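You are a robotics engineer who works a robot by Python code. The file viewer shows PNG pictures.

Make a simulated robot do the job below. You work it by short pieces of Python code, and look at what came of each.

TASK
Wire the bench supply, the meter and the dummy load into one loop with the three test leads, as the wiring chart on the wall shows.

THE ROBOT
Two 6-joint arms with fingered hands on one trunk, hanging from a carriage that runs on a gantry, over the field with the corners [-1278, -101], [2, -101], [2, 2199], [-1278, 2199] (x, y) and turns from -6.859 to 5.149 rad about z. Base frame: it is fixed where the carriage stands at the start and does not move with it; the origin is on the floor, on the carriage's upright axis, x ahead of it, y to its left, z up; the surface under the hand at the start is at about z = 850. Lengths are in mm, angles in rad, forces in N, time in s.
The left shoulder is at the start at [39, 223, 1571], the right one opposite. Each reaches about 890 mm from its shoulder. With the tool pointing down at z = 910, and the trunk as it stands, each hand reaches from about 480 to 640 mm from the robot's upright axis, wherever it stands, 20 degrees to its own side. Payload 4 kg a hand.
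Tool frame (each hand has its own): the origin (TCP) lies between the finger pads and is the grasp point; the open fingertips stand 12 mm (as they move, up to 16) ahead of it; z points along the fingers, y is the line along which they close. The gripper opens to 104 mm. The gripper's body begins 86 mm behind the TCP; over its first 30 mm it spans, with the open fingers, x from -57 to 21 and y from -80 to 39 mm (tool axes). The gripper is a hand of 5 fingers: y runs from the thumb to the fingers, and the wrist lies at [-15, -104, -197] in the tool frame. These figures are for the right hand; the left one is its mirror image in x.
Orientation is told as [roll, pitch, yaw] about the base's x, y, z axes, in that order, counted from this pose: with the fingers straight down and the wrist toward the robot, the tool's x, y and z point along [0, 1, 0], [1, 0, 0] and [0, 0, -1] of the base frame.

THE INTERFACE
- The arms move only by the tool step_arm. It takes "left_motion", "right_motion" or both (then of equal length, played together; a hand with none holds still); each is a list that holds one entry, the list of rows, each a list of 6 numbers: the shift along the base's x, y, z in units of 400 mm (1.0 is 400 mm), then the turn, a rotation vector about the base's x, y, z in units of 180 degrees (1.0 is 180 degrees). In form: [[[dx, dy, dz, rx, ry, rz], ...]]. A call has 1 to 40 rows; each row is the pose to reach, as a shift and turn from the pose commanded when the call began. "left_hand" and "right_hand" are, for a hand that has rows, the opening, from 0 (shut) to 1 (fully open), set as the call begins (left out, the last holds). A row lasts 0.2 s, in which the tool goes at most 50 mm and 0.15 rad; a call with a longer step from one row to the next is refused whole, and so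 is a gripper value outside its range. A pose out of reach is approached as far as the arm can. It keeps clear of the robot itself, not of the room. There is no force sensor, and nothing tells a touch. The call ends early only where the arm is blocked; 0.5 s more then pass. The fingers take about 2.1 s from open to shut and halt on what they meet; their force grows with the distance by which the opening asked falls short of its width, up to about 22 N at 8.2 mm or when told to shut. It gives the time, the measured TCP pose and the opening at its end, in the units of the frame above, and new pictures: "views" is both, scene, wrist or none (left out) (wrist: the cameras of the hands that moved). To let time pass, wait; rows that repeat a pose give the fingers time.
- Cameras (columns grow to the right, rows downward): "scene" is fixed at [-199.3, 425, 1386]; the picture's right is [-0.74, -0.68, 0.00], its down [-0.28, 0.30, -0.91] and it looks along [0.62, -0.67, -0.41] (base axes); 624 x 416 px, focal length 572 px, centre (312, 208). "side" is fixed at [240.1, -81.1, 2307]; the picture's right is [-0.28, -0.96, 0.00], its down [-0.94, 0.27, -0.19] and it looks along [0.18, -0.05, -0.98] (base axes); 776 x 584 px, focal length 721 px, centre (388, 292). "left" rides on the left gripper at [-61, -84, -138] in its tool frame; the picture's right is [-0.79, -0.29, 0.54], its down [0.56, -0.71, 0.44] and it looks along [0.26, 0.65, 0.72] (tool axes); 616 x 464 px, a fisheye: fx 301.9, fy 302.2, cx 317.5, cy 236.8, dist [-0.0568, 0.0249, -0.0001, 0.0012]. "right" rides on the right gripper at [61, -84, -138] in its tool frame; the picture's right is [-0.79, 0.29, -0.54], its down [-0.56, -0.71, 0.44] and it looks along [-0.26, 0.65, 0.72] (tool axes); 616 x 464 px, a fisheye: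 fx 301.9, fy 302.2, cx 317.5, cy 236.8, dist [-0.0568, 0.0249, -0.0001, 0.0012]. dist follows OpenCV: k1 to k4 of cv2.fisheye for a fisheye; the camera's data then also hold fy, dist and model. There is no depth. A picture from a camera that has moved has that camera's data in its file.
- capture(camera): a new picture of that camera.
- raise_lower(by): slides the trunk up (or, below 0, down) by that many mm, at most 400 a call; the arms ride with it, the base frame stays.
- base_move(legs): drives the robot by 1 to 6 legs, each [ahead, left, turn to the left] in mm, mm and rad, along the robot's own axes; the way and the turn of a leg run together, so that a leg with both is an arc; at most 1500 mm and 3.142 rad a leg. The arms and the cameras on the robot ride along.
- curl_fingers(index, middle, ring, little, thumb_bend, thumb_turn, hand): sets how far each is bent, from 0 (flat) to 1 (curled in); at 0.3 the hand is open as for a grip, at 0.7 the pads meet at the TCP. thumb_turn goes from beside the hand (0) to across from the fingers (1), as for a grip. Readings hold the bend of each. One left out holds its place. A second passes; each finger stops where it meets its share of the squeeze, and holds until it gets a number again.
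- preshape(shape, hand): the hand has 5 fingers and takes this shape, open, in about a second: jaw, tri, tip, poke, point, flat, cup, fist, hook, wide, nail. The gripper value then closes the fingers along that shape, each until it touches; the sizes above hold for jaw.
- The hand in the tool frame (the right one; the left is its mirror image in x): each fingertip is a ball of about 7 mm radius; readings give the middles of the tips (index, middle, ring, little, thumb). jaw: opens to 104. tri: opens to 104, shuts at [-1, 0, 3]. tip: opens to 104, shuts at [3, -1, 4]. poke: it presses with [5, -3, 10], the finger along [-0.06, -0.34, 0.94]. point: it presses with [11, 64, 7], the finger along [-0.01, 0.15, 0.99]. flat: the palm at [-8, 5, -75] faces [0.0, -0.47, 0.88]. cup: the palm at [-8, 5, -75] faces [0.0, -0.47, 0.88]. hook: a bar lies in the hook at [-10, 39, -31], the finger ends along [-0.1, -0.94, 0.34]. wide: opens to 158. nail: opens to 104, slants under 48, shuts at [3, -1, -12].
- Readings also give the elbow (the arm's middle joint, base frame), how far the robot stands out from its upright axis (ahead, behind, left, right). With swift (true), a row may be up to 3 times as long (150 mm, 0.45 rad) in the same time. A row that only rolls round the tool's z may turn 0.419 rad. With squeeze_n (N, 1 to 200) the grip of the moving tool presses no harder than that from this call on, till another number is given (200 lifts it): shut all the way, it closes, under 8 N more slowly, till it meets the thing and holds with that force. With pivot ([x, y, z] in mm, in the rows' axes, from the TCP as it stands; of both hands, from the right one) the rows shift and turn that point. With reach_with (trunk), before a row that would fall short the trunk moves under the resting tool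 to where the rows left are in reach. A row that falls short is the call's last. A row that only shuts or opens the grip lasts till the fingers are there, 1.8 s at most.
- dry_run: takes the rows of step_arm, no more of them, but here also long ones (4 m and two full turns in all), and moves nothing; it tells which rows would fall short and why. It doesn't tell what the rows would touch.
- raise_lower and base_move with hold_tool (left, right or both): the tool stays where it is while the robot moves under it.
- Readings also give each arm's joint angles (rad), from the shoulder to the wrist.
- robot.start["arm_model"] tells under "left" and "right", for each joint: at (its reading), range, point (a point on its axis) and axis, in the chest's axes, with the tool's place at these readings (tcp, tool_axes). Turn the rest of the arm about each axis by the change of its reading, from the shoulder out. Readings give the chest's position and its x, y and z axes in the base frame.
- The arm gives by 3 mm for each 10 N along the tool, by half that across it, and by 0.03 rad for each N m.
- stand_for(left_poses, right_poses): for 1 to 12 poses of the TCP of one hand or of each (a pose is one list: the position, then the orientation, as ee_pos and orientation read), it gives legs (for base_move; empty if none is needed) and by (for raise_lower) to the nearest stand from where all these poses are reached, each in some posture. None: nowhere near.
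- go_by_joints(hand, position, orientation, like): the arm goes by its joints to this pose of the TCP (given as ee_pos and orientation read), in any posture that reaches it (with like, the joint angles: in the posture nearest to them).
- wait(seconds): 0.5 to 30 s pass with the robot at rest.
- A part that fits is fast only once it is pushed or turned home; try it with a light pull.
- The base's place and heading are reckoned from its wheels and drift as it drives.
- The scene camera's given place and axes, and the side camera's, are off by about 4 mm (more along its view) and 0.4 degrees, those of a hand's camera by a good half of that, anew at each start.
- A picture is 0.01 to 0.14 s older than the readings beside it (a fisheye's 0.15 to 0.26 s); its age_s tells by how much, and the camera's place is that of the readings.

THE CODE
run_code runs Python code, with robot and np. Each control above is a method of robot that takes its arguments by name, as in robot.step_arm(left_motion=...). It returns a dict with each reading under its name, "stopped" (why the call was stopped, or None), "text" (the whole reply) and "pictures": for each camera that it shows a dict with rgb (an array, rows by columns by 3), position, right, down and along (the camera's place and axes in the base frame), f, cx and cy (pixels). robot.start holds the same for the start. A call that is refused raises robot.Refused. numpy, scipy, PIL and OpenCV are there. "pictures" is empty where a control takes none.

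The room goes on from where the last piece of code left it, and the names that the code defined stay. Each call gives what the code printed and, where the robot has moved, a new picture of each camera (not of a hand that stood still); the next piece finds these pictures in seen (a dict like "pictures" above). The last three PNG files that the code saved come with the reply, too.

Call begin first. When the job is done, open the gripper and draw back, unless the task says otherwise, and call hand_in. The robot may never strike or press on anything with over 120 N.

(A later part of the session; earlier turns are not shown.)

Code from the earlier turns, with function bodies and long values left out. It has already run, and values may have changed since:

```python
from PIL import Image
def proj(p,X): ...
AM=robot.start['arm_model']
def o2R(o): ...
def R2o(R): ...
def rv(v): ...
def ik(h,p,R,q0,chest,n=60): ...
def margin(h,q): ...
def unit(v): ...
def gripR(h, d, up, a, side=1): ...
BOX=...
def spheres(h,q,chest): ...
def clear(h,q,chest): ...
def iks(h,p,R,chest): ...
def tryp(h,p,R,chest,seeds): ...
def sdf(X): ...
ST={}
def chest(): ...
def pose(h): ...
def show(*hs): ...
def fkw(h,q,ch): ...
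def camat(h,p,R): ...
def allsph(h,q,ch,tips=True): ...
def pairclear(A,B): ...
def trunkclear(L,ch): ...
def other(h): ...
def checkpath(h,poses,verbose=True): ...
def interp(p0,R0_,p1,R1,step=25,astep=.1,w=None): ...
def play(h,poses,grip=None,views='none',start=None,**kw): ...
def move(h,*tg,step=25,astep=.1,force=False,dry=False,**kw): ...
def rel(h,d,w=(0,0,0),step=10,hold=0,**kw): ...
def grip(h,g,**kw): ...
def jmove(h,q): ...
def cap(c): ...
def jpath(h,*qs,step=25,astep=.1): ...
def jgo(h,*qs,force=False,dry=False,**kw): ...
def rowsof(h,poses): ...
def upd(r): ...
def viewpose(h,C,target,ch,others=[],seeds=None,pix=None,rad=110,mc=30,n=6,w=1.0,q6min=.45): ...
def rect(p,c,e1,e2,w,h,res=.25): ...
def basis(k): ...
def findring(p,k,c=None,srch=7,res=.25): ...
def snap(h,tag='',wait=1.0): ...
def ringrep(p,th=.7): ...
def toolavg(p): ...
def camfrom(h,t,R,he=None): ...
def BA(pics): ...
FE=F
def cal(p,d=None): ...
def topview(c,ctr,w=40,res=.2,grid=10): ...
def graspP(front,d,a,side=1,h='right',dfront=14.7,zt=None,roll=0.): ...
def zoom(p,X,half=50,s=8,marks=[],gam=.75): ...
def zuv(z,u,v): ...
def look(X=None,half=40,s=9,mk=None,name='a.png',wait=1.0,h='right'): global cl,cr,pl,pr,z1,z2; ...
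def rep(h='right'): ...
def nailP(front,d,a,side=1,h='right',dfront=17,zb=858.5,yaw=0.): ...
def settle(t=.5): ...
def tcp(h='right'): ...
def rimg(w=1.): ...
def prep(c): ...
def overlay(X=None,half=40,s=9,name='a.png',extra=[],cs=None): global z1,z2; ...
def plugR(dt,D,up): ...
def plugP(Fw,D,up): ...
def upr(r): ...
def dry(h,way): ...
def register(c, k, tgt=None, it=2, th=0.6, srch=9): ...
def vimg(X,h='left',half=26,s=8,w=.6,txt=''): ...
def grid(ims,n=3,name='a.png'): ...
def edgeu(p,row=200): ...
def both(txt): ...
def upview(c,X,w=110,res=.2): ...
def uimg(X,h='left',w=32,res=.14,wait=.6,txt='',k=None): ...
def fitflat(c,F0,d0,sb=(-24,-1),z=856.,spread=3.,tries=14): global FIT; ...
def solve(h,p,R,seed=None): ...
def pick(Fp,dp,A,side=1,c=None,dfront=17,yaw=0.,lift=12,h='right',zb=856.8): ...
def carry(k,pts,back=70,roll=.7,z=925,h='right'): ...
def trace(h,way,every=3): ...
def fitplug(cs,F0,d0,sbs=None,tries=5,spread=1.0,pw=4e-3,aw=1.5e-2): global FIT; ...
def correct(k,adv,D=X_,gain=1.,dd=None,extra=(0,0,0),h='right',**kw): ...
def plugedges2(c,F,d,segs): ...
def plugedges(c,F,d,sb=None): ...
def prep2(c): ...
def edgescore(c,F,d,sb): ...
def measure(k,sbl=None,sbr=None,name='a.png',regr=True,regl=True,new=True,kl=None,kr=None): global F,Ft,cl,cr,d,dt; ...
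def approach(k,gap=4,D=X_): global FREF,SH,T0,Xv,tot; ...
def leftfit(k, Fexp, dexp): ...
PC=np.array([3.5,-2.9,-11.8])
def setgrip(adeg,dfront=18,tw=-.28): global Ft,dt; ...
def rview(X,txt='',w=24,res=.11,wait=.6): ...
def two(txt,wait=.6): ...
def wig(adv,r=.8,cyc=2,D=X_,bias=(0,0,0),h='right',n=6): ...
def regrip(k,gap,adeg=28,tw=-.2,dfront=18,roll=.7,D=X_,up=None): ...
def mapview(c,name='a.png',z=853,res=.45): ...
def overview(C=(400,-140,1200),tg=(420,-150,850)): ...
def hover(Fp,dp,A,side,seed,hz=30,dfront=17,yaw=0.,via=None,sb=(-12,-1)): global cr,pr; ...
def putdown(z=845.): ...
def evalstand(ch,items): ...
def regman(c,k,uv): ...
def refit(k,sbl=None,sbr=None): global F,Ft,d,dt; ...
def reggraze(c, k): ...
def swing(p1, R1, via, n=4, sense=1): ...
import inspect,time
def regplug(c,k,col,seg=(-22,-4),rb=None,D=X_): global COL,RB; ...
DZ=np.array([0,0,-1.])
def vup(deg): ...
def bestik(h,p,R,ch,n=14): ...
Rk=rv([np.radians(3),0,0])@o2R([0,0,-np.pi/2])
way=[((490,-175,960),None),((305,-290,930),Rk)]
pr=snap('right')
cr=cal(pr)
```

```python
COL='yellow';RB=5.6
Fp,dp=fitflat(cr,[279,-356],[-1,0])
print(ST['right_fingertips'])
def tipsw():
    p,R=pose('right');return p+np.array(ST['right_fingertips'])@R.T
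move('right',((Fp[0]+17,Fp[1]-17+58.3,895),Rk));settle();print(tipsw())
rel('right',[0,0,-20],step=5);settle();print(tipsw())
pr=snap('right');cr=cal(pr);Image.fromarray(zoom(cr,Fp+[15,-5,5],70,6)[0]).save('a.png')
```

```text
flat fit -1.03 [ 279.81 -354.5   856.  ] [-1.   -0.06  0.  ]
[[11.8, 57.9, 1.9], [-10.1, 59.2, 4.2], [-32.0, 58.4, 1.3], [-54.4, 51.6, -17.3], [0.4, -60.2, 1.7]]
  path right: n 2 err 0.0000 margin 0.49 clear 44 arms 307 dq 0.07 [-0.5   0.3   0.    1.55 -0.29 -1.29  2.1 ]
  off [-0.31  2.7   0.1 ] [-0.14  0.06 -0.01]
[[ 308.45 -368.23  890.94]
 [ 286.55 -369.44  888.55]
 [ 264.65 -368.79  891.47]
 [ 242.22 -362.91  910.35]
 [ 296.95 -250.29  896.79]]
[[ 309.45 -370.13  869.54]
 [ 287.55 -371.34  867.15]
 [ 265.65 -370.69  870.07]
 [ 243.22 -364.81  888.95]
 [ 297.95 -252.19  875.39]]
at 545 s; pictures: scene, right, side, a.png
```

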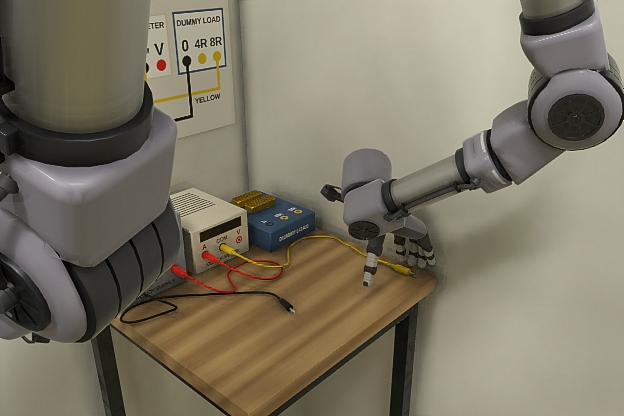

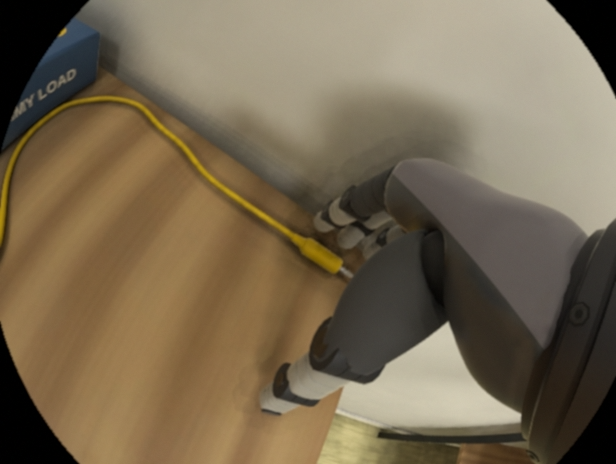

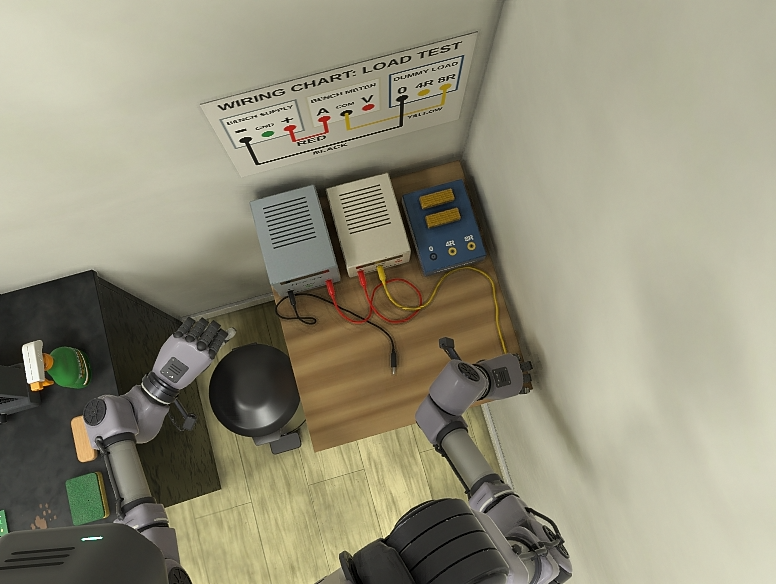

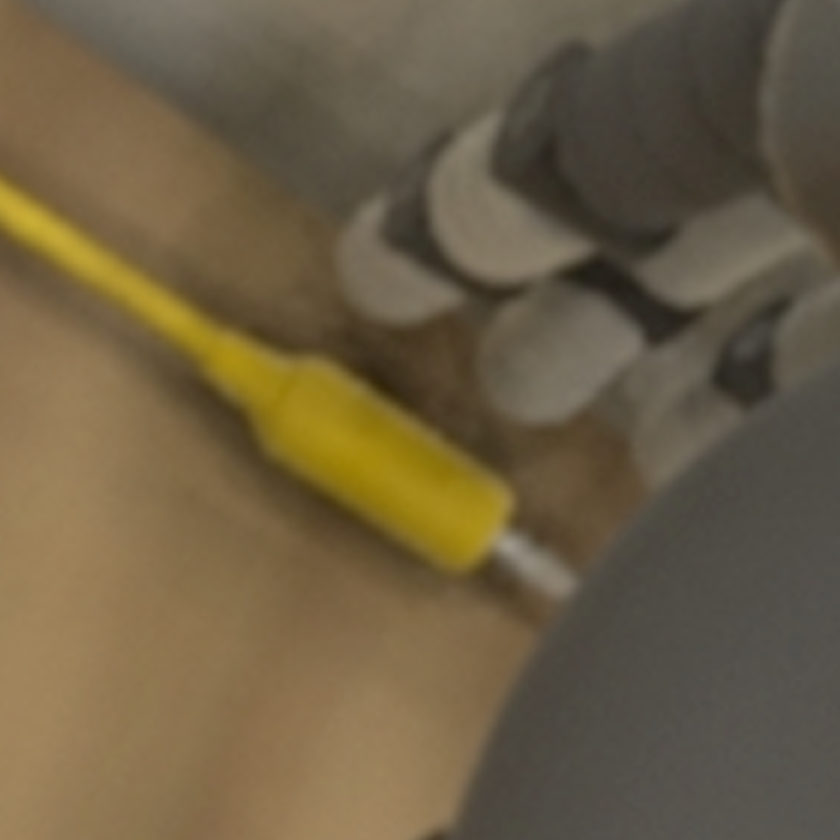

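```python
rel('right',[-1,0,-8],step=3);settle();print(tipsw())
def rake(dv,yawd,step=6):
    p,R=pose('right');c=p+R@np.array([0,58,3]);Q=rv([0,0,np.radians(yawd)]);c1=c+np.array(dv,float);R1=Q@R
    move('right',(c1-R1@np.array([0,58,3]),R1),step=step,astep=.03)
rake([0,18,0],-3);rake([5,35,0],-10);settle();print(tipsw())
pr=snap('right');cr=cal(pr);mapview(cr,'a.png')
```

```text
[[ 308.25 -370.83  862.14]
 [ 286.35 -372.04  859.75]
 [ 264.45 -371.39  862.67]
 [ 242.02 -365.51  881.55]
 [ 296.75 -252.89  867.99]]
  path right: n 4 err 0.0000 margin 0.43 clear 49 arms 303 dq 0.01 [-0.42  0.23  0.    1.41 -0.35 -1.26  2.14]
  off [-1.42  0.78  1.2 ] [-0.12 -0.05 -0.21]
  path right: n 7 err 0.0000 margin 0.36 clear 68 arms 253 dq 0.02 [-0.32  0.16  0.    1.38 -0.36 -1.4   2.25]
  off [ 0.03  0.33 -1.5 ] [-0.05 -0.22  0.08]
[[ 311.34 -319.23  861.91]
 [ 289.75 -315.43  859.42]
 [ 268.56 -309.82  862.22]
 [ 247.97 -298.94  880.98]
 [ 326.92 -201.74  867.47]]
at 551 s; pictures: scene, right, side, a.png
```

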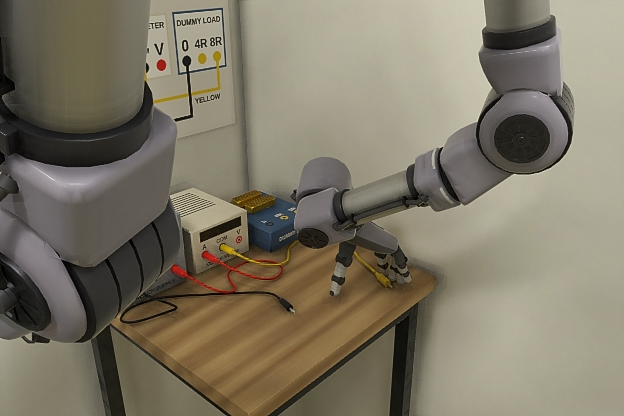

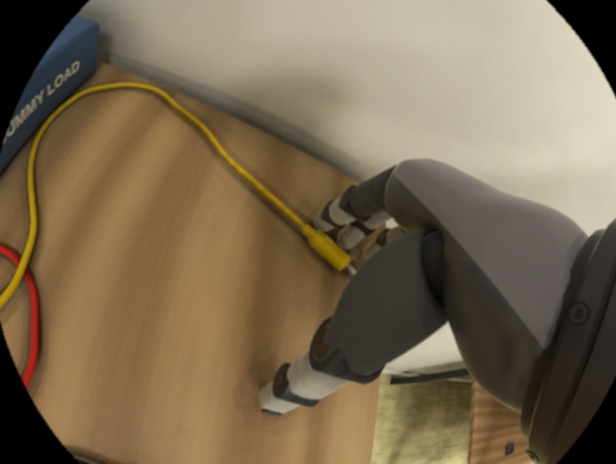

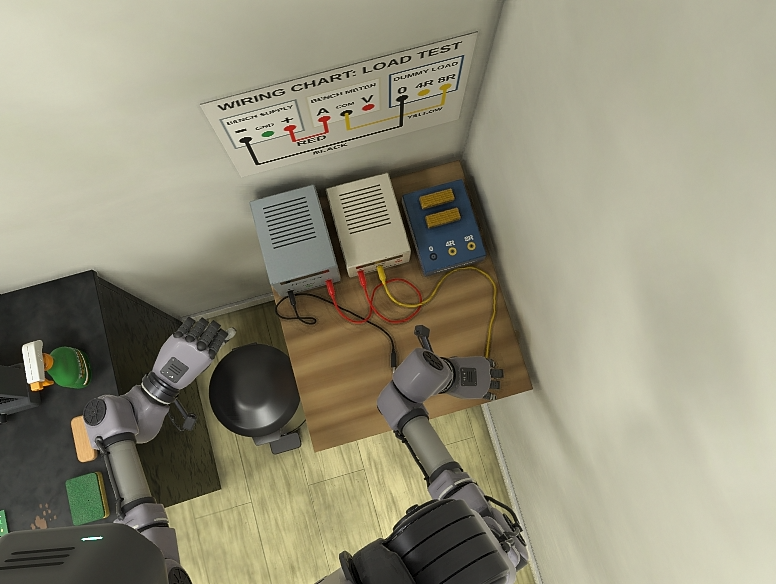

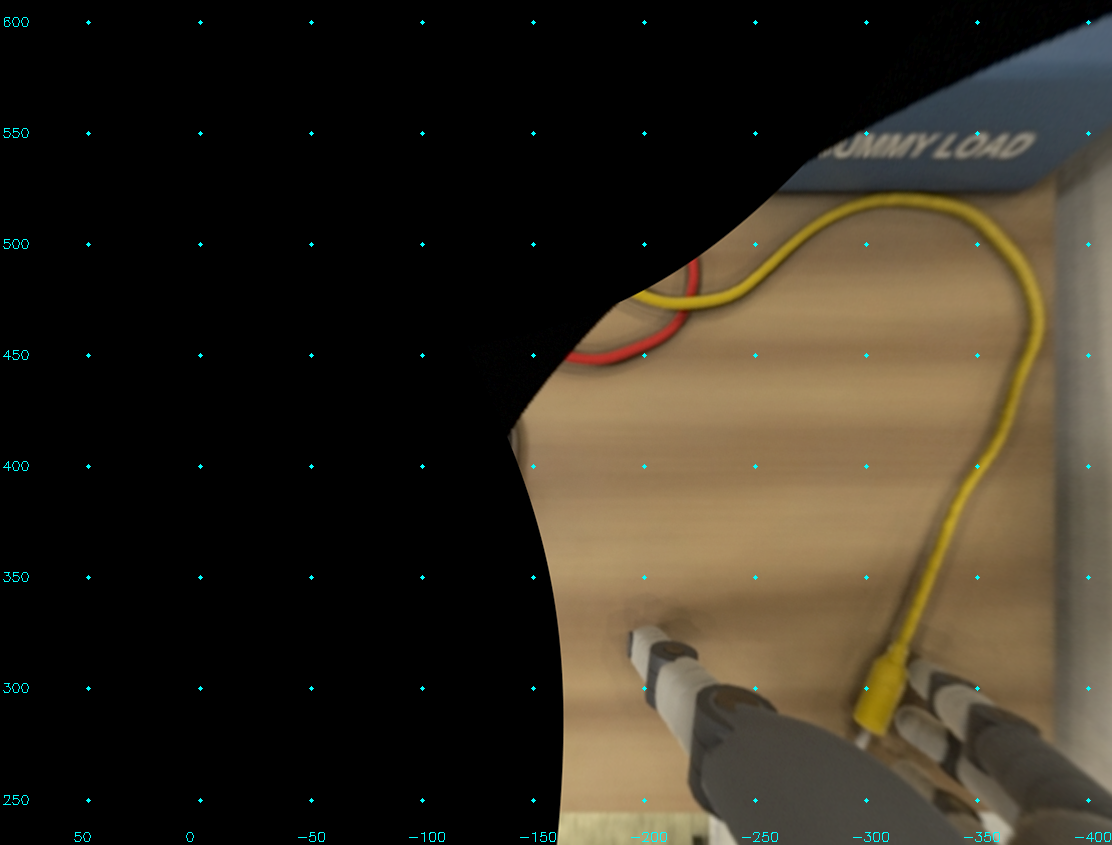

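```python
rel('right',[-1,-4,0],step=3);rel('right',[0,0,15],step=5);rel('right',[5,25,50],step=20)
upd(robot.preshape(shape='nail',hand='right'));grip('right',0.24);rep()
pr=snap('right');cr=cal(pr)
Fp,dp=fitflat(cr,[283,-301],[-.94,.33])
Image.fromarray(topview(cr,Fp-dp*15)).save('a.png')
hover(Fp,dp,np.radians(-10),-1,ST['right_joint angles'],dfront=13,yaw=-.15)
Fp2,dp2=fitflat(cr,Fp,dp,sb=(-12,-1));overlay(cs=[cr],name='b.png')
```

```text
[317.6, -240.8, 934.7] [0.006, 0.046, -1.799] w 25.7 [[6.4, 17.1, -12.4], [-10.9, -3.7, -48.2], [0.8, -20.7, -12.8]]
  flat fit -1.00 [ 286.35 -298.35  856.  ] [-0.93  0.36  0.  ]
[-0.44  0.24  0.    1.61 -0.3  -1.59  2.56] 75.30420472232379 40.93998203430067 [-0.31  0.18  0.    1.23 -0.37 -1.34  2.63]
min z 925.4317217575164 min sdf 75.43172175751636
  path right: n 4 err 0.0000 margin 0.37 clear 75 arms 241 dq 0.11 [-0.44  0.24  0.    1.61 -0.3  -1.59  2.56]
  path right: n 4 err 0.0000 margin 0.40 clear 71 arms 278 dq 0.06 [-0.36  0.2   0.    1.39 -0.34 -1.44  2.6 ]
  off [ 2.61 -0.19 -0.43] [0.16 0.28 0.05]
  flat fit -0.66 [ 288.88 -297.23  856.  ] [-0.94  0.33  0.  ]
at 561 s; pictures: scene, right, side, a.png, b.png
```

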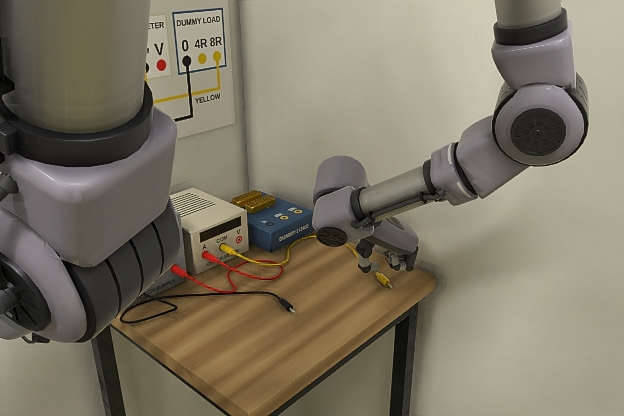

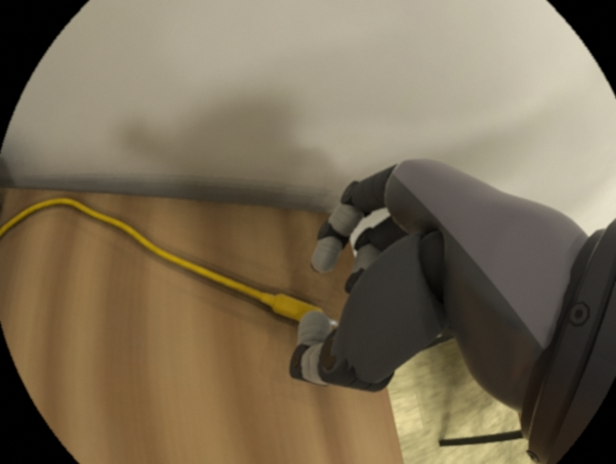

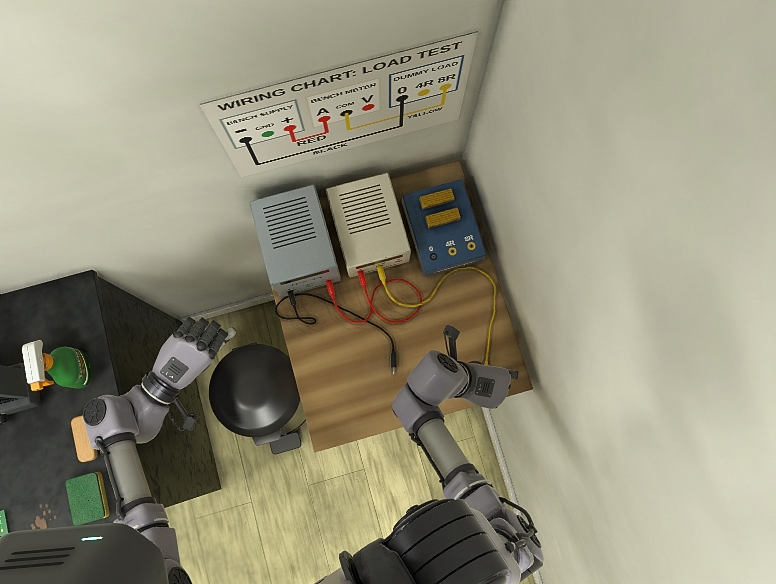

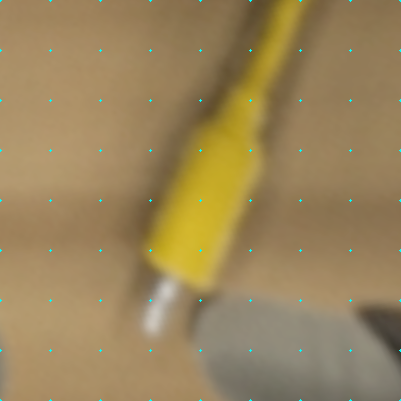

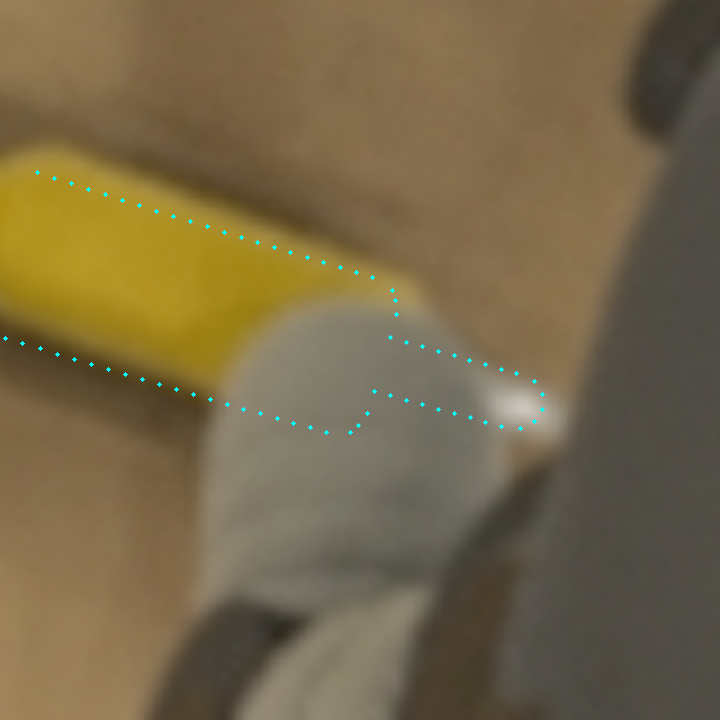

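```python
Fp=np.array([287.2,-298.0,856]);dp=unit([-.935,.35,0])
def dirv(a):return np.array([np.cos(np.radians(a)),np.sin(np.radians(a)),0])
A=np.radians(28)
for xy in[(380,-205),(390,-215),(360,-195)]:
  for a in(135,125,115):
    p,R=nailP(xy,dirv(a),np.radians(-10),-1,'right',13,yaw=-.15);q,e=ik('right',p,R,ST['right_joint angles'],chest())
    p2,R2=nailP(xy,dirv(a),A,1,'right',19.5,yaw=-.39);q2,e2=ik('right',p2,R2,[-.1,.2,0,1.2,0,-1.2,0],chest())
    L=spheres('right',q2,chest());c=sdf(L[:,:3])-L[:,3]
    print(xy,a,q,'%.3f'%e,'|',q2,'%.3f'%e2,round(c.min()),c.argmin())
pick(Fp,dp,np.radians(-10),side=-1,dfront=13,yaw=-.15)
pr=snap('right');cr=cal(pr);Image.fromarray(zoom(cr,cr['tool'][0],70,6)[0]).save('a.png')
```

```text
(380, -205) 135 [ 0.13  0.09  0.    0.85 -0.27 -1.55  2.91] 0.000 | [-0.15  0.57  0.    0.97  1.77 -0.78 -1.04] 0.000 -9 11
(380, -205) 125 [ 0.18  0.11  0.    0.79 -0.16 -1.59  3.  ] 0.029 | [-0.25  0.56  0.    1.09  1.79 -0.61 -0.9 ] 0.000 0 11
(380, -205) 115 [ 0.23  0.14  0.    0.74 -0.05 -1.61  3.  ] 0.148 | [-0.33  0.54  0.    1.19  1.73 -0.43 -0.72] 0.000 14 11
(390, -215) 135 [ 0.17  0.11  0.    0.8  -0.26 -1.53  2.9 ] 0.000 | [-0.1   0.58  0.    0.89  1.79 -0.82 -1.09] 0.000 -19 11
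(390, -215) 125 [ 0.22  0.13  0.    0.73 -0.15 -1.56  3.  ] 0.016 | [-0.21  0.58  0.    1.02  1.82 -0.64 -0.94] 0.000 -10 11
(390, -215) 115 [ 0.27  0.15  0.    0.67 -0.04 -1.58  3.  ] 0.132 | [-0.3   0.56  0.    1.14  1.78 -0.46 -0.76] 0.000 4 11
(360, -195) 135 [ 0.07  0.06  0.    0.93 -0.29 -1.58  2.92] 0.000 | [-0.24  0.56  0.    1.08  1.76 -0.74 -1.  ] 0.000 1 11
(360, -195) 125 [ 0.11  0.09  0.    0.89 -0.17 -1.62  3.  ] 0.044 | [-0.32  0.55  0.    1.18  1.77 -0.57 -0.87] 0.000 10 11
(360, -195) 115 [ 0.15  0.11  0.    0.86 -0.05 -1.66  3.  ] 0.169 | [-0.39  0.53  0.    1.27  1.7  -0.39 -0.69] 0.000 24 11
[294.8, -302.2, 849.8] [0.176, 0.007, -2.078] w 24.8 [[7.9, 18.8, -11.6], [-10.4, -4.2, -46.8], [0.9, -20.0, -12.6]]
[295.0, -302.8, 844.1] [0.176, 0.007, -2.078] w 25.1 [[7.6, 17.4, -11.4], [-10.4, -4.2, -46.8], [-0.2, -20.4, -13.5]]
[295.3, -302.8, 843.8] [0.176, 0.009, -2.078] w 8.0 [[6.7, 8.5, -12.1], [-9.6, -2.3, -51.6], [1.1, -14.1, -14.3]]
at 568 s; pictures: scene, right, side, a.png
```

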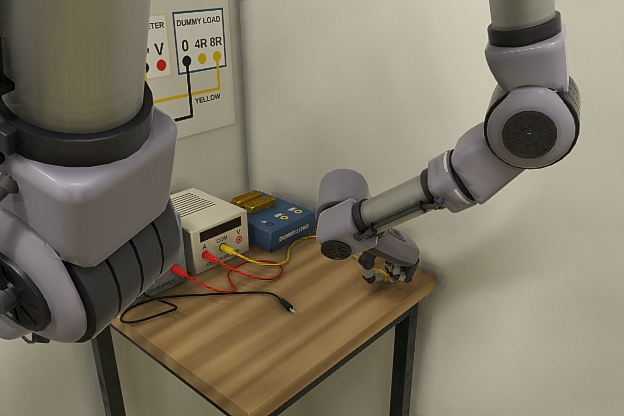

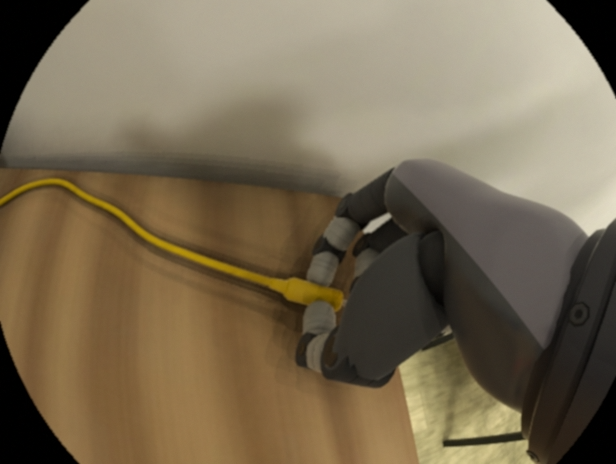

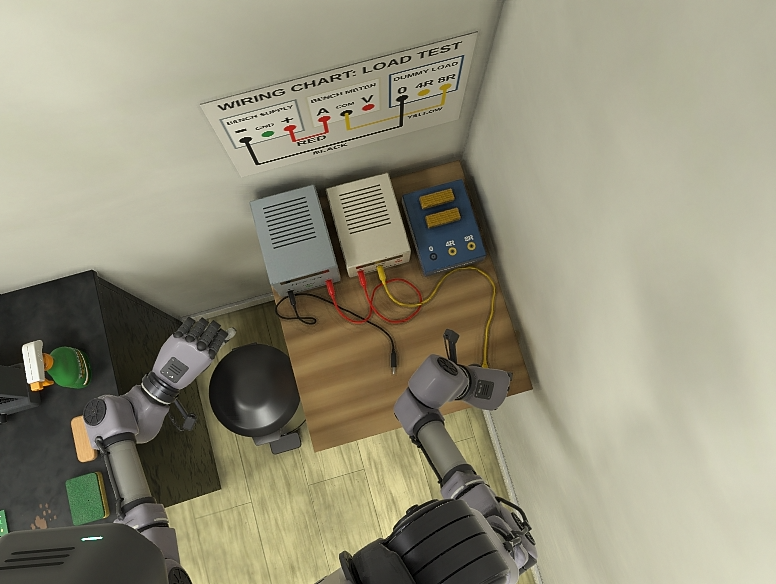

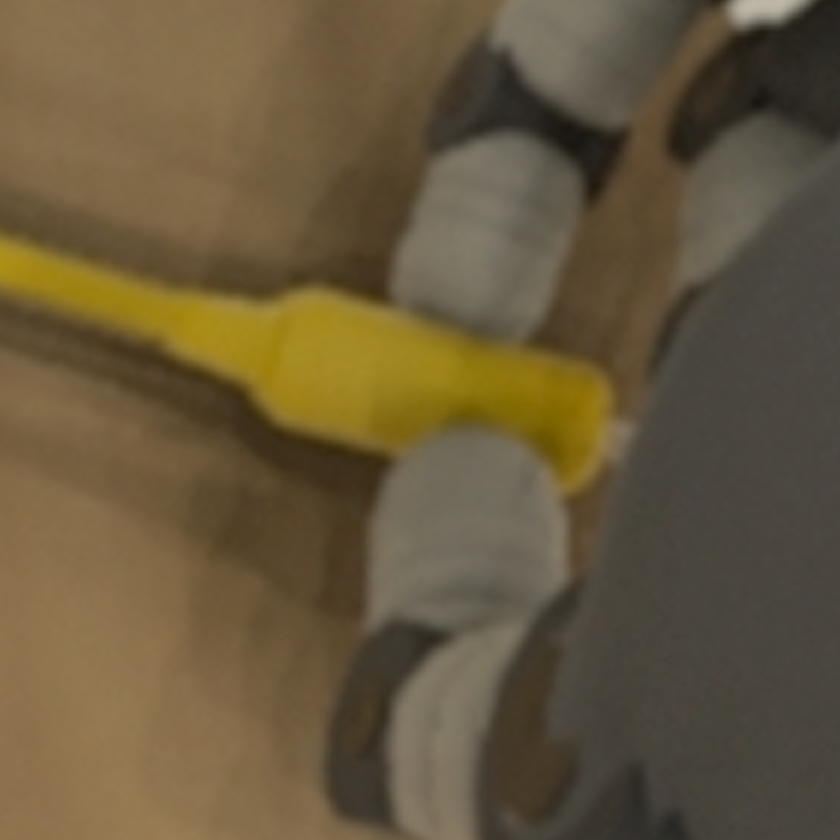

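```python
for xy,a in[((312,-150),131),((305,-140),133)]:
    p,R=nailP(xy,dirv(a),np.radians(-10),-1,'right',13,yaw=-.15);q,e=ik('right',p,R,ST['right_joint angles'],chest())
    p2,R2=nailP(xy,dirv(a),A,1,'right',19.5,yaw=-.39)
    print(xy,a,q,'%.3f'%e)
    for q2 in bestik('right',p2,R2,chest()):
        L=spheres('right',q2,chest());c=sdf(L[:,:3])-L[:,3];print('   ',q2,round(c.min()),c.argmin())
p,R=nailP((310,-148),dirv(135),np.radians(-10),-1,'right',13,yaw=-.15)
move('right',(pose('right')[0]+[3,10,12],None),(p+[0,0,18],R),step=12,astep=.05)
pr=snap('right');cr=cal(pr);mapview(cr,'a.png')
```

```text
(312, -150) 131 [-0.03 -0.03  0.    1.07 -0.33 -1.64  3.  ] 0.019
    [-0.43  0.48  0.    1.34  1.61 -0.56 -0.82] 27 16
    [-0.38  0.4   0.    0.9  -1.05  0.66  1.65] 27 16
(305, -140) 133 [-0.05 -0.06  0.    1.08 -0.37 -1.63  3.  ] 0.003
    [-0.43  0.46  0.    1.36  1.57 -0.58 -0.82] 27 16
    [-0.39  0.39  0.    0.92 -1.09  0.67  1.65] 27 16
  path right: n 14 err 0.0000 margin 0.06 clear 57 arms 132 dq 0.04 [-0.08 -0.05  0.    1.18 -0.39 -1.68  2.95]
  off [-2.58 -0.91  0.57] [-0.02 -0.02  0.13]
at 573 s; pictures: scene, right, side, a.png
```

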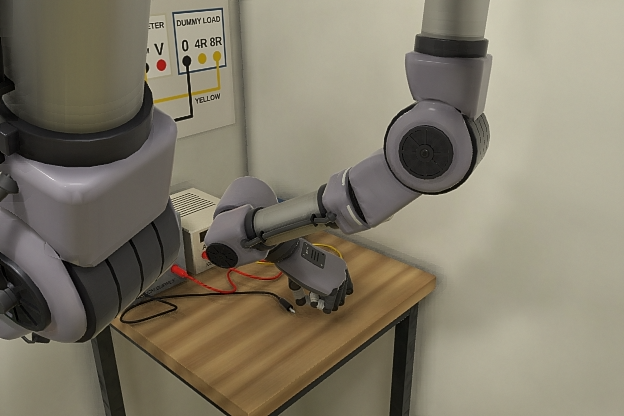

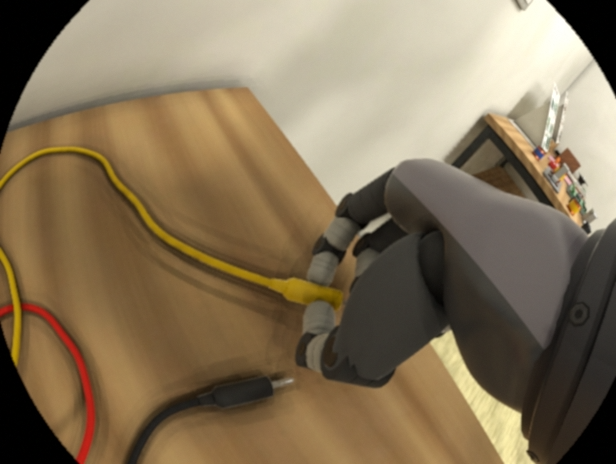

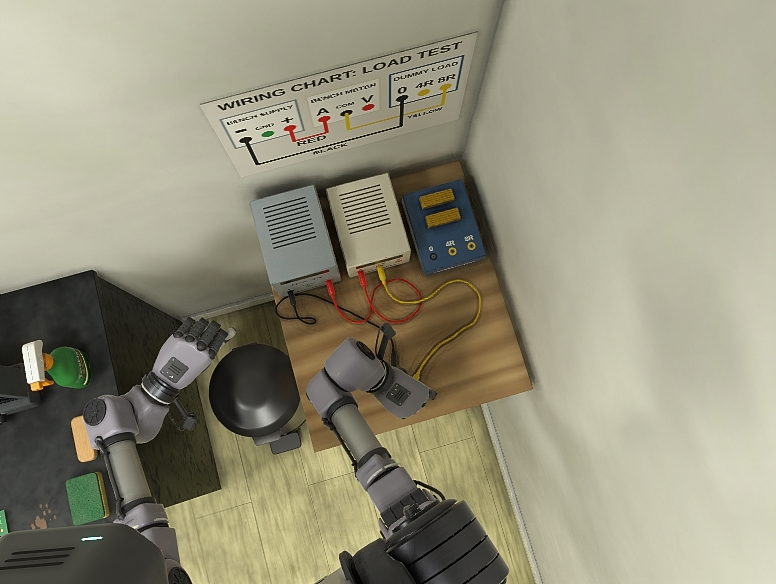

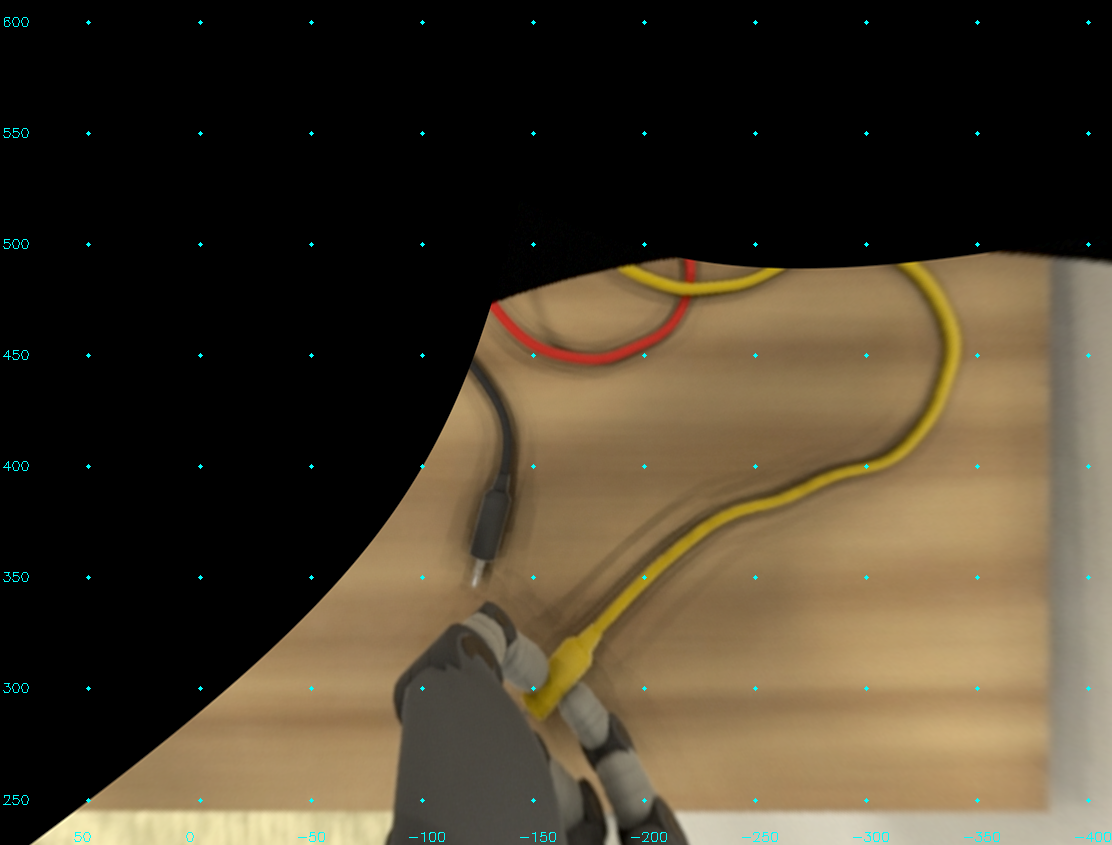

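```python
rel('right',[-3,-3,0]);putdown(845.)
rel('right',[0,0,20],step=20)
pr=snap('right');cr=cal(pr);mapview(cr,'a.png');rep();print(ST['right_joint angles'])
```

```text
[313.0, -161.5, 933.2] [0.175, 0.0, -2.504] w 25.9 [[8.2, 19.2, -11.6], [-9.9, -4.2, -46.7], [-0.1, -19.5, -13.5]]
[-0.176, -0.061, 0.0, 1.506, -0.419, -1.895, 2.847]
at 580 s; pictures: scene, right, side, a.png
```

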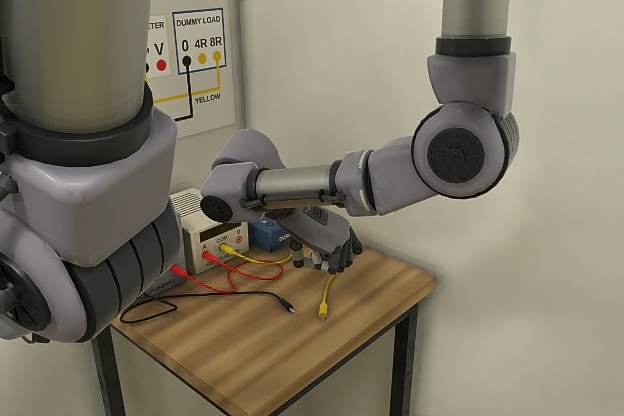

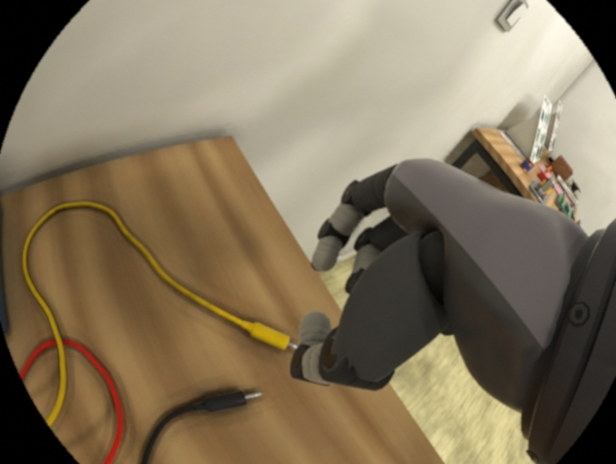

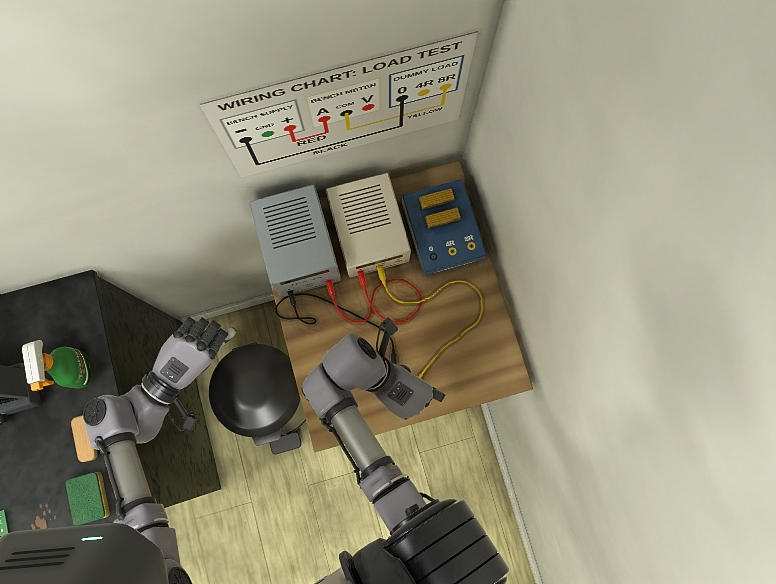

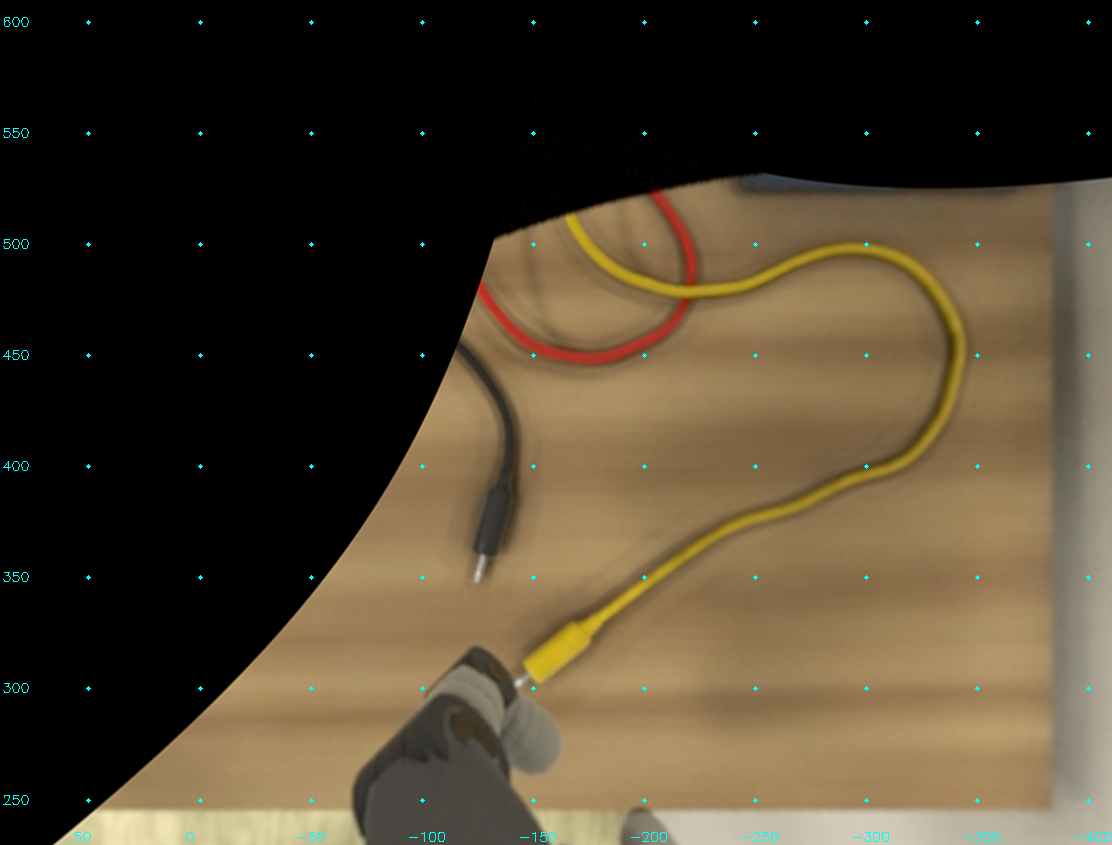

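```python
Fp,dp=fitflat(cr,[309,-150],dirv(128))
pg,Rg=nailP(Fp,dp,A,1,'right',19.5,yaw=-.39)
qg=solve('right',pg,Rg,[-.38,.4,0,.9,-1.05,.66,1.65]);qh=solve('right',pg+[0,0,70],Rg,qg);print(qg,qh)
def jcheck(h,qs,n=12,ch=None,verbose=True):
    ch=ch or chest();O=allsph(other(h),ST[other(h)+'_joint angles'],ch);w=999
    for a,b in zip(qs[:-1],qs[1:]):
        for k in np.linspace(0,1,n+1):
            q=np.array(a)+(np.array(b)-np.array(a))*k;L=allsph(h,q,ch);c=sdf(L[:,:3])-L[:,3];w=min(w,c.min(),pairclear(L,O))
            if verbose and round(k*n)%2==0:print('  ',q,fkw(h,q,ch)[0],round(c.min()),c.argmin(),round(pairclear(L,O)))
    return w
q0=np.array(ST['right_joint angles'])
qa=np.array([-.3,.2,0,1.75,-.6,-.9,2.2]);qb=np.array([-.35,.3,0,1.5,-.8,.6,1.7])
jcheck('right',[q0,qa,qb,qh],n=8)
```

```text
flat fit -0.95 [ 308.41 -148.35  856.  ] [-0.68  0.74  0.  ]
[-0.38  0.4   0.    0.9  -1.07  0.68  1.64] [-0.57  0.53  0.    1.27 -1.14  0.57  1.92]
   [-0.18 -0.06  0.    1.51 -0.42 -1.9   2.85] [ 312.63 -160.13  933.05] 71 18 127
   [-0.21  0.    0.    1.57 -0.46 -1.65  2.69] [ 375.75 -182.74  940.55] 78 18 149
   [-0.24  0.07  0.    1.63 -0.51 -1.4   2.52] [ 436.85 -194.49  965.99] 103 18 171
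   [-0.27  0.13  0.    1.69 -0.55 -1.15  2.36] [ 489.98 -192.97 1005.78] 87 18 192
   [-0.3   0.2   0.    1.75 -0.6  -0.9   2.2 ] [ 530.19 -177.57 1054.98] 106 18 212
   [-0.3   0.2   0.    1.75 -0.6  -0.9   2.2 ] [ 530.19 -177.57 1054.98] 106 18 212
   [-0.31  0.23  0.    1.69 -0.65 -0.53  2.08] [ 551.02 -132.95 1066.41] 91 18 223
   [-0.32  0.25  0.    1.62 -0.7  -0.15  1.95] [ 547.15  -83.32 1077.09] 82 18 195
   [-0.34  0.28  0.    1.56 -0.75  0.22  1.82] [ 518.46  -36.54 1085.23] 90 17 148
   [-0.35  0.3   0.    1.5  -0.8   0.6   1.7 ] [ 467.78   -0.68 1091.02] 111 3 116
   [-0.35  0.3   0.    1.5  -0.8   0.6   1.7 ] [ 467.78   -0.68 1091.02] 111 3 116
   [-0.4   0.36  0.    1.44 -0.89  0.59  1.76] [ 437.38  -31.27 1038.52] 89 3 150
   [-0.46  0.42  0.    1.38 -0.97  0.59  1.81] [402.38 -68.26 990.96] 68 3 204
   [-0.51  0.47  0.    1.33 -1.06  0.58  1.87] [ 363.53 -111.31  949.6 ] 45 5 260
   [-0.57  0.53  0.    1.27 -1.14  0.57  1.92] [ 321.75 -159.93  915.59] 17 5 309
at 580 s; pictures: none, as the robot has not moved
```

```python
setgrip(28,19,-.3)
pI,RI=plugP(FE['L8']+[0,0,14],DZ,vup(-42));qI=solve('right',pI,RI,[0.02,0.36,0,0.64,0.46,0.66,-0.96])
pI2,RI2=plugP(FE['L8']+[0,0,50],DZ,vup(-42));qI2=solve('right',pI2,RI2,qI)
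OI=[allsph('right',qI,chest()),allsph('right',qI2,chest())]
print(qI,qI2);print(OI[0])
for C in[(540,-100,930),(600,-150,1000),(650,-220,1000),(520,-50,960)]:
    VL=viewpose('left',np.array(C),FE['L8']+[0,0,10],chest(),OI,mc=25,n=8)
    for cst,q in VL[:2]:
        p,R=fkw('left',q,chest());c=camat('left',p,R);print(C,'%.1f'%cst,q,c['position'],'dist %.0f'%np.linalg.norm(c['position']-FE['L8']),proj(c,FE['L8']))
```

```text
[-0.08  0.39  0.    0.88  0.7   0.54 -1.17] [-0.23  0.48  0.    1.22  1.14  0.41 -1.54]
[[ 100.81 -103.73 1549.9    65.  ]
 [ 114.87 -144.67 1443.18   65.  ]
 [ 128.93 -185.62 1336.46   65.  ]
 [ 142.98 -226.56 1229.75   65.  ]
 [ 142.98 -226.56 1229.75   60.  ]
 [ 200.73 -242.87 1145.53   60.  ]
 [ 200.73 -242.87 1145.53   48.  ]
 [ 253.98 -244.12 1100.07   48.  ]
 [ 307.22 -245.38 1054.6    48.  ]
 [ 360.47 -246.64 1009.14   48.  ]
 [ 360.47 -246.64 1009.14   55.  ]
 [ 350.89 -312.85  999.73   55.  ]
 [ 351.6  -307.95 1000.42   50.  ]
 [ 395.84 -313.24  992.39   50.  ]
 [ 440.07 -318.53  984.36   50.  ]
 [ 399.44 -290.73  915.97   25.  ]
 [ 500.69 -311.09  986.21   40.  ]
 [ 537.74 -330.42  966.53   42.  ]
 [ 550.92 -348.18  936.12   24.  ]]
(540, -100, 930) 154.8 [ 0.46 -0.15  0.    0.19 -2.34  1.37 -2.69] [ 416.07  212.82 1030.98] dist 591 [540.27 154.75]
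(540, -100, 930) 160.8 [ 0.47 -0.15  0.    0.19 -2.33  0.99  2.84] [ 390.87  204.12 1045.91] dist 593 [530.01 122.76]
(600, -150, 1000) 201.7 [ 0.58 -0.15  0.    0.19 -2.46  1.37 -2.76] [ 459.1   218.3  1074.71] dist 600 [538.95 152.16]
(600, -150, 1000) 208.6 [ 0.58 -0.15  0.    0.19 -2.43  1.01  2.85] [ 433.59  213.38 1082.65] dist 602 [532.52 130.72]
(650, -220, 1000) 292.4 [ 0.62 -0.15  0.    0.19 -2.49  1.39 -2.74] [ 472.7   221.1  1087.07] dist 604 [539.83 155.82]
(650, -220, 1000) 301.6 [ 0.61 -0.15  0.    0.18 -2.45  1.01  2.85] [ 445.92  216.39 1093.68] dist 606 [535.08 136.13]
(520, -50, 960) 106.5 [ 0.47 -0.15  0.    0.19 -2.35  1.35 -2.74] [ 419.61  212.52 1037.11] dist 592 [538.8  151.81]
(520, -50, 960) 111.0 [ 0.48 -0.15  0.    0.18 -2.34  1.    2.85] [ 397.23  205.49 1050.51] dist 594 [529.93 125.36]
at 580 s; pictures: none, as the robot has not moved
```

```python
t0=time.time()
pL0,RL0=plugP(FE['L0']+[0,0,7],DZ,vup(-22))
pL8,RL8=plugP(FE['L8']+[0,0,7],DZ,vup(-42))
seedsP=[[0.02,0.3,0,0.7,0.3,0.6,-0.9],[0.2,0.1,0,0.5,-.5,0.6,0.]]
def tryik(p,R,ch,seeds):
    for s in seeds:
        q,e=ik('right',p,R,s,ch,40)
        if e<2e-3:return q
cands=[]
for hd in(-.1,-.3,-.5):
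  for y in(-20,40,100,160,220):
    for z in(1380,1440,1500,1550,1600):
        ch=[-3,y,z,hd];q8=tryik(pL8,RL8,ch,seedsP)
        if q8 is None:continue
        q0_=tryik(pL0,RL0,ch,[q8]+seedsP)
        if q0_ is None:continue
        if min(q8[3],q0_[3])<.35 or min(q8[1],q0_[1])<-.13:continue
        print(ch,q8,round(clear('right',q8,ch)),q0_,round(clear('right',q0_,ch)));cands.append((ch,q8,q0_))
print(time.time()-t0)
```

```text
[-3, -20, 1500, -0.1] [ 0.14 -0.06  0.    0.99  0.14  0.27 -1.22] 33 [ 0.14 -0.06  0.    0.82 -0.68  0.5  -0.53] 34
[-3, 40, 1380, -0.1] [ 0.03  0.06  0.    1.47 -0.05 -0.11 -0.91] 33 [-0.    0.11  0.    1.68  0.95 -0.42 -1.88] 34
[-3, 40, 1440, -0.1] [ 0.07  0.06  0.    1.31  0.38  0.01 -1.35] 33 [ 0.03  0.14  0.    1.48  1.36 -0.36 -2.29] 34
[-3, 40, 1500, -0.1] [ 0.19  0.04  0.    0.88  0.01  0.33 -0.99] 33 [ 0.18  0.05  0.    0.75 -0.67  0.57 -0.45] 34
[-3, 100, 1380, -0.1] [ 0.06  0.21  0.    1.45  0.26 -0.12 -1.08] 33 [ 0.02  0.28  0.    1.62  1.18 -0.4  -1.95] 34
[-3, 100, 1440, -0.1] [ 0.13  0.17  0.    1.08 -0.18  0.19 -0.68] 33 [ 0.12  0.19  0.    0.98 -0.85  0.51 -0.1 ] 34
[-3, 100, 1500, -0.1] [ 0.26  0.14  0.    0.7  -0.1   0.44 -0.8 ] 33 [ 0.25  0.15  0.    0.62 -0.65  0.67 -0.41] 34
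[-3, 160, 1380, -0.1] [ 0.09  0.36  0.    1.41  0.68 -0.12 -1.35] 33 [ 0.06  0.44  0.    1.52  1.5  -0.4  -2.12] 34
[-3, 160, 1440, -0.1] [ 0.2   0.28  0.    0.9  -0.27  0.31 -0.51] 33 [ 0.18  0.29  0.    0.85 -0.78  0.61 -0.11] 34
[-3, 220, 1380, -0.1] [ 0.19  0.43  0.    0.97 -0.49  0.29 -0.15] 33 [ 0.17  0.44  0.    0.95 -0.85  0.61  0.12] 32
[-3, 220, 1440, -0.1] [ 0.32  0.36  0.    0.63 -0.33  0.48 -0.41] 33 [ 0.29  0.37  0.    0.62 -0.73  0.76 -0.15] 34
[-3, 40, 1380, -0.3] [ 0.18 -0.11  0.    1.44  0.54 -0.27 -1.68] 33 [ 0.15 -0.09  0.    1.53  0.99 -0.6  -2.12] 34
[-3, 40, 1440, -0.3] [ 0.25 -0.09  0.    0.91 -0.59  0.26 -0.57] 33 [ 0.24 -0.06  0.    0.86 -1.15  0.55 -0.1 ] 34
[-3, 40, 1500, -0.3] [ 0.41 -0.09  0.    0.5  -0.28  0.49 -0.89] 33 [ 0.39 -0.08  0.    0.43 -0.82  0.68 -0.51] 34
[-3, 100, 1380, -0.3] [ 0.23  0.03  0.    1.38  0.74 -0.29 -1.75] 33 [ 0.2   0.06  0.    1.46  1.16 -0.6  -2.15] 34
[-3, 100, 1440, -0.3] [ 0.33  0.02  0.    0.78 -0.6   0.33 -0.47] 33 [ 0.31  0.04  0.    0.75 -1.08  0.62 -0.1 ] 34
[-3, 160, 1380, -0.3] [ 0.34  0.16  0.    0.89 -0.94  0.32  0.  ] 33 [ 0.32  0.17  0.    0.9  -1.23  0.64  0.21] 30
[-3, 160, 1440, -0.3] [ 0.44  0.11  0.    0.58 -0.58  0.45 -0.43] 33 [ 0.41  0.13  0.    0.57 -1.    0.73 -0.14] 34
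[-3, 220, 1380, -0.3] [ 0.46  0.24  0.    0.68 -0.84  0.43 -0.07] 33 [ 0.43  0.25  0.    0.7  -1.12  0.74  0.12] 32
[-3, 100, 1380, -0.5] [ 0.42 -0.11  0.    0.78 -1.15  0.34 -0.07] 33 [ 0.4  -0.09  0.    0.8  -1.47  0.66  0.17] 31
[-3, 160, 1380, -0.5] [ 0.55 -0.03  0.    0.59 -1.02  0.42 -0.14] 33 [ 0.51 -0.01  0.    0.62 -1.35  0.73  0.09] 33
7.875038146972656
at 580 s; pictures: none, as the robot has not moved
```

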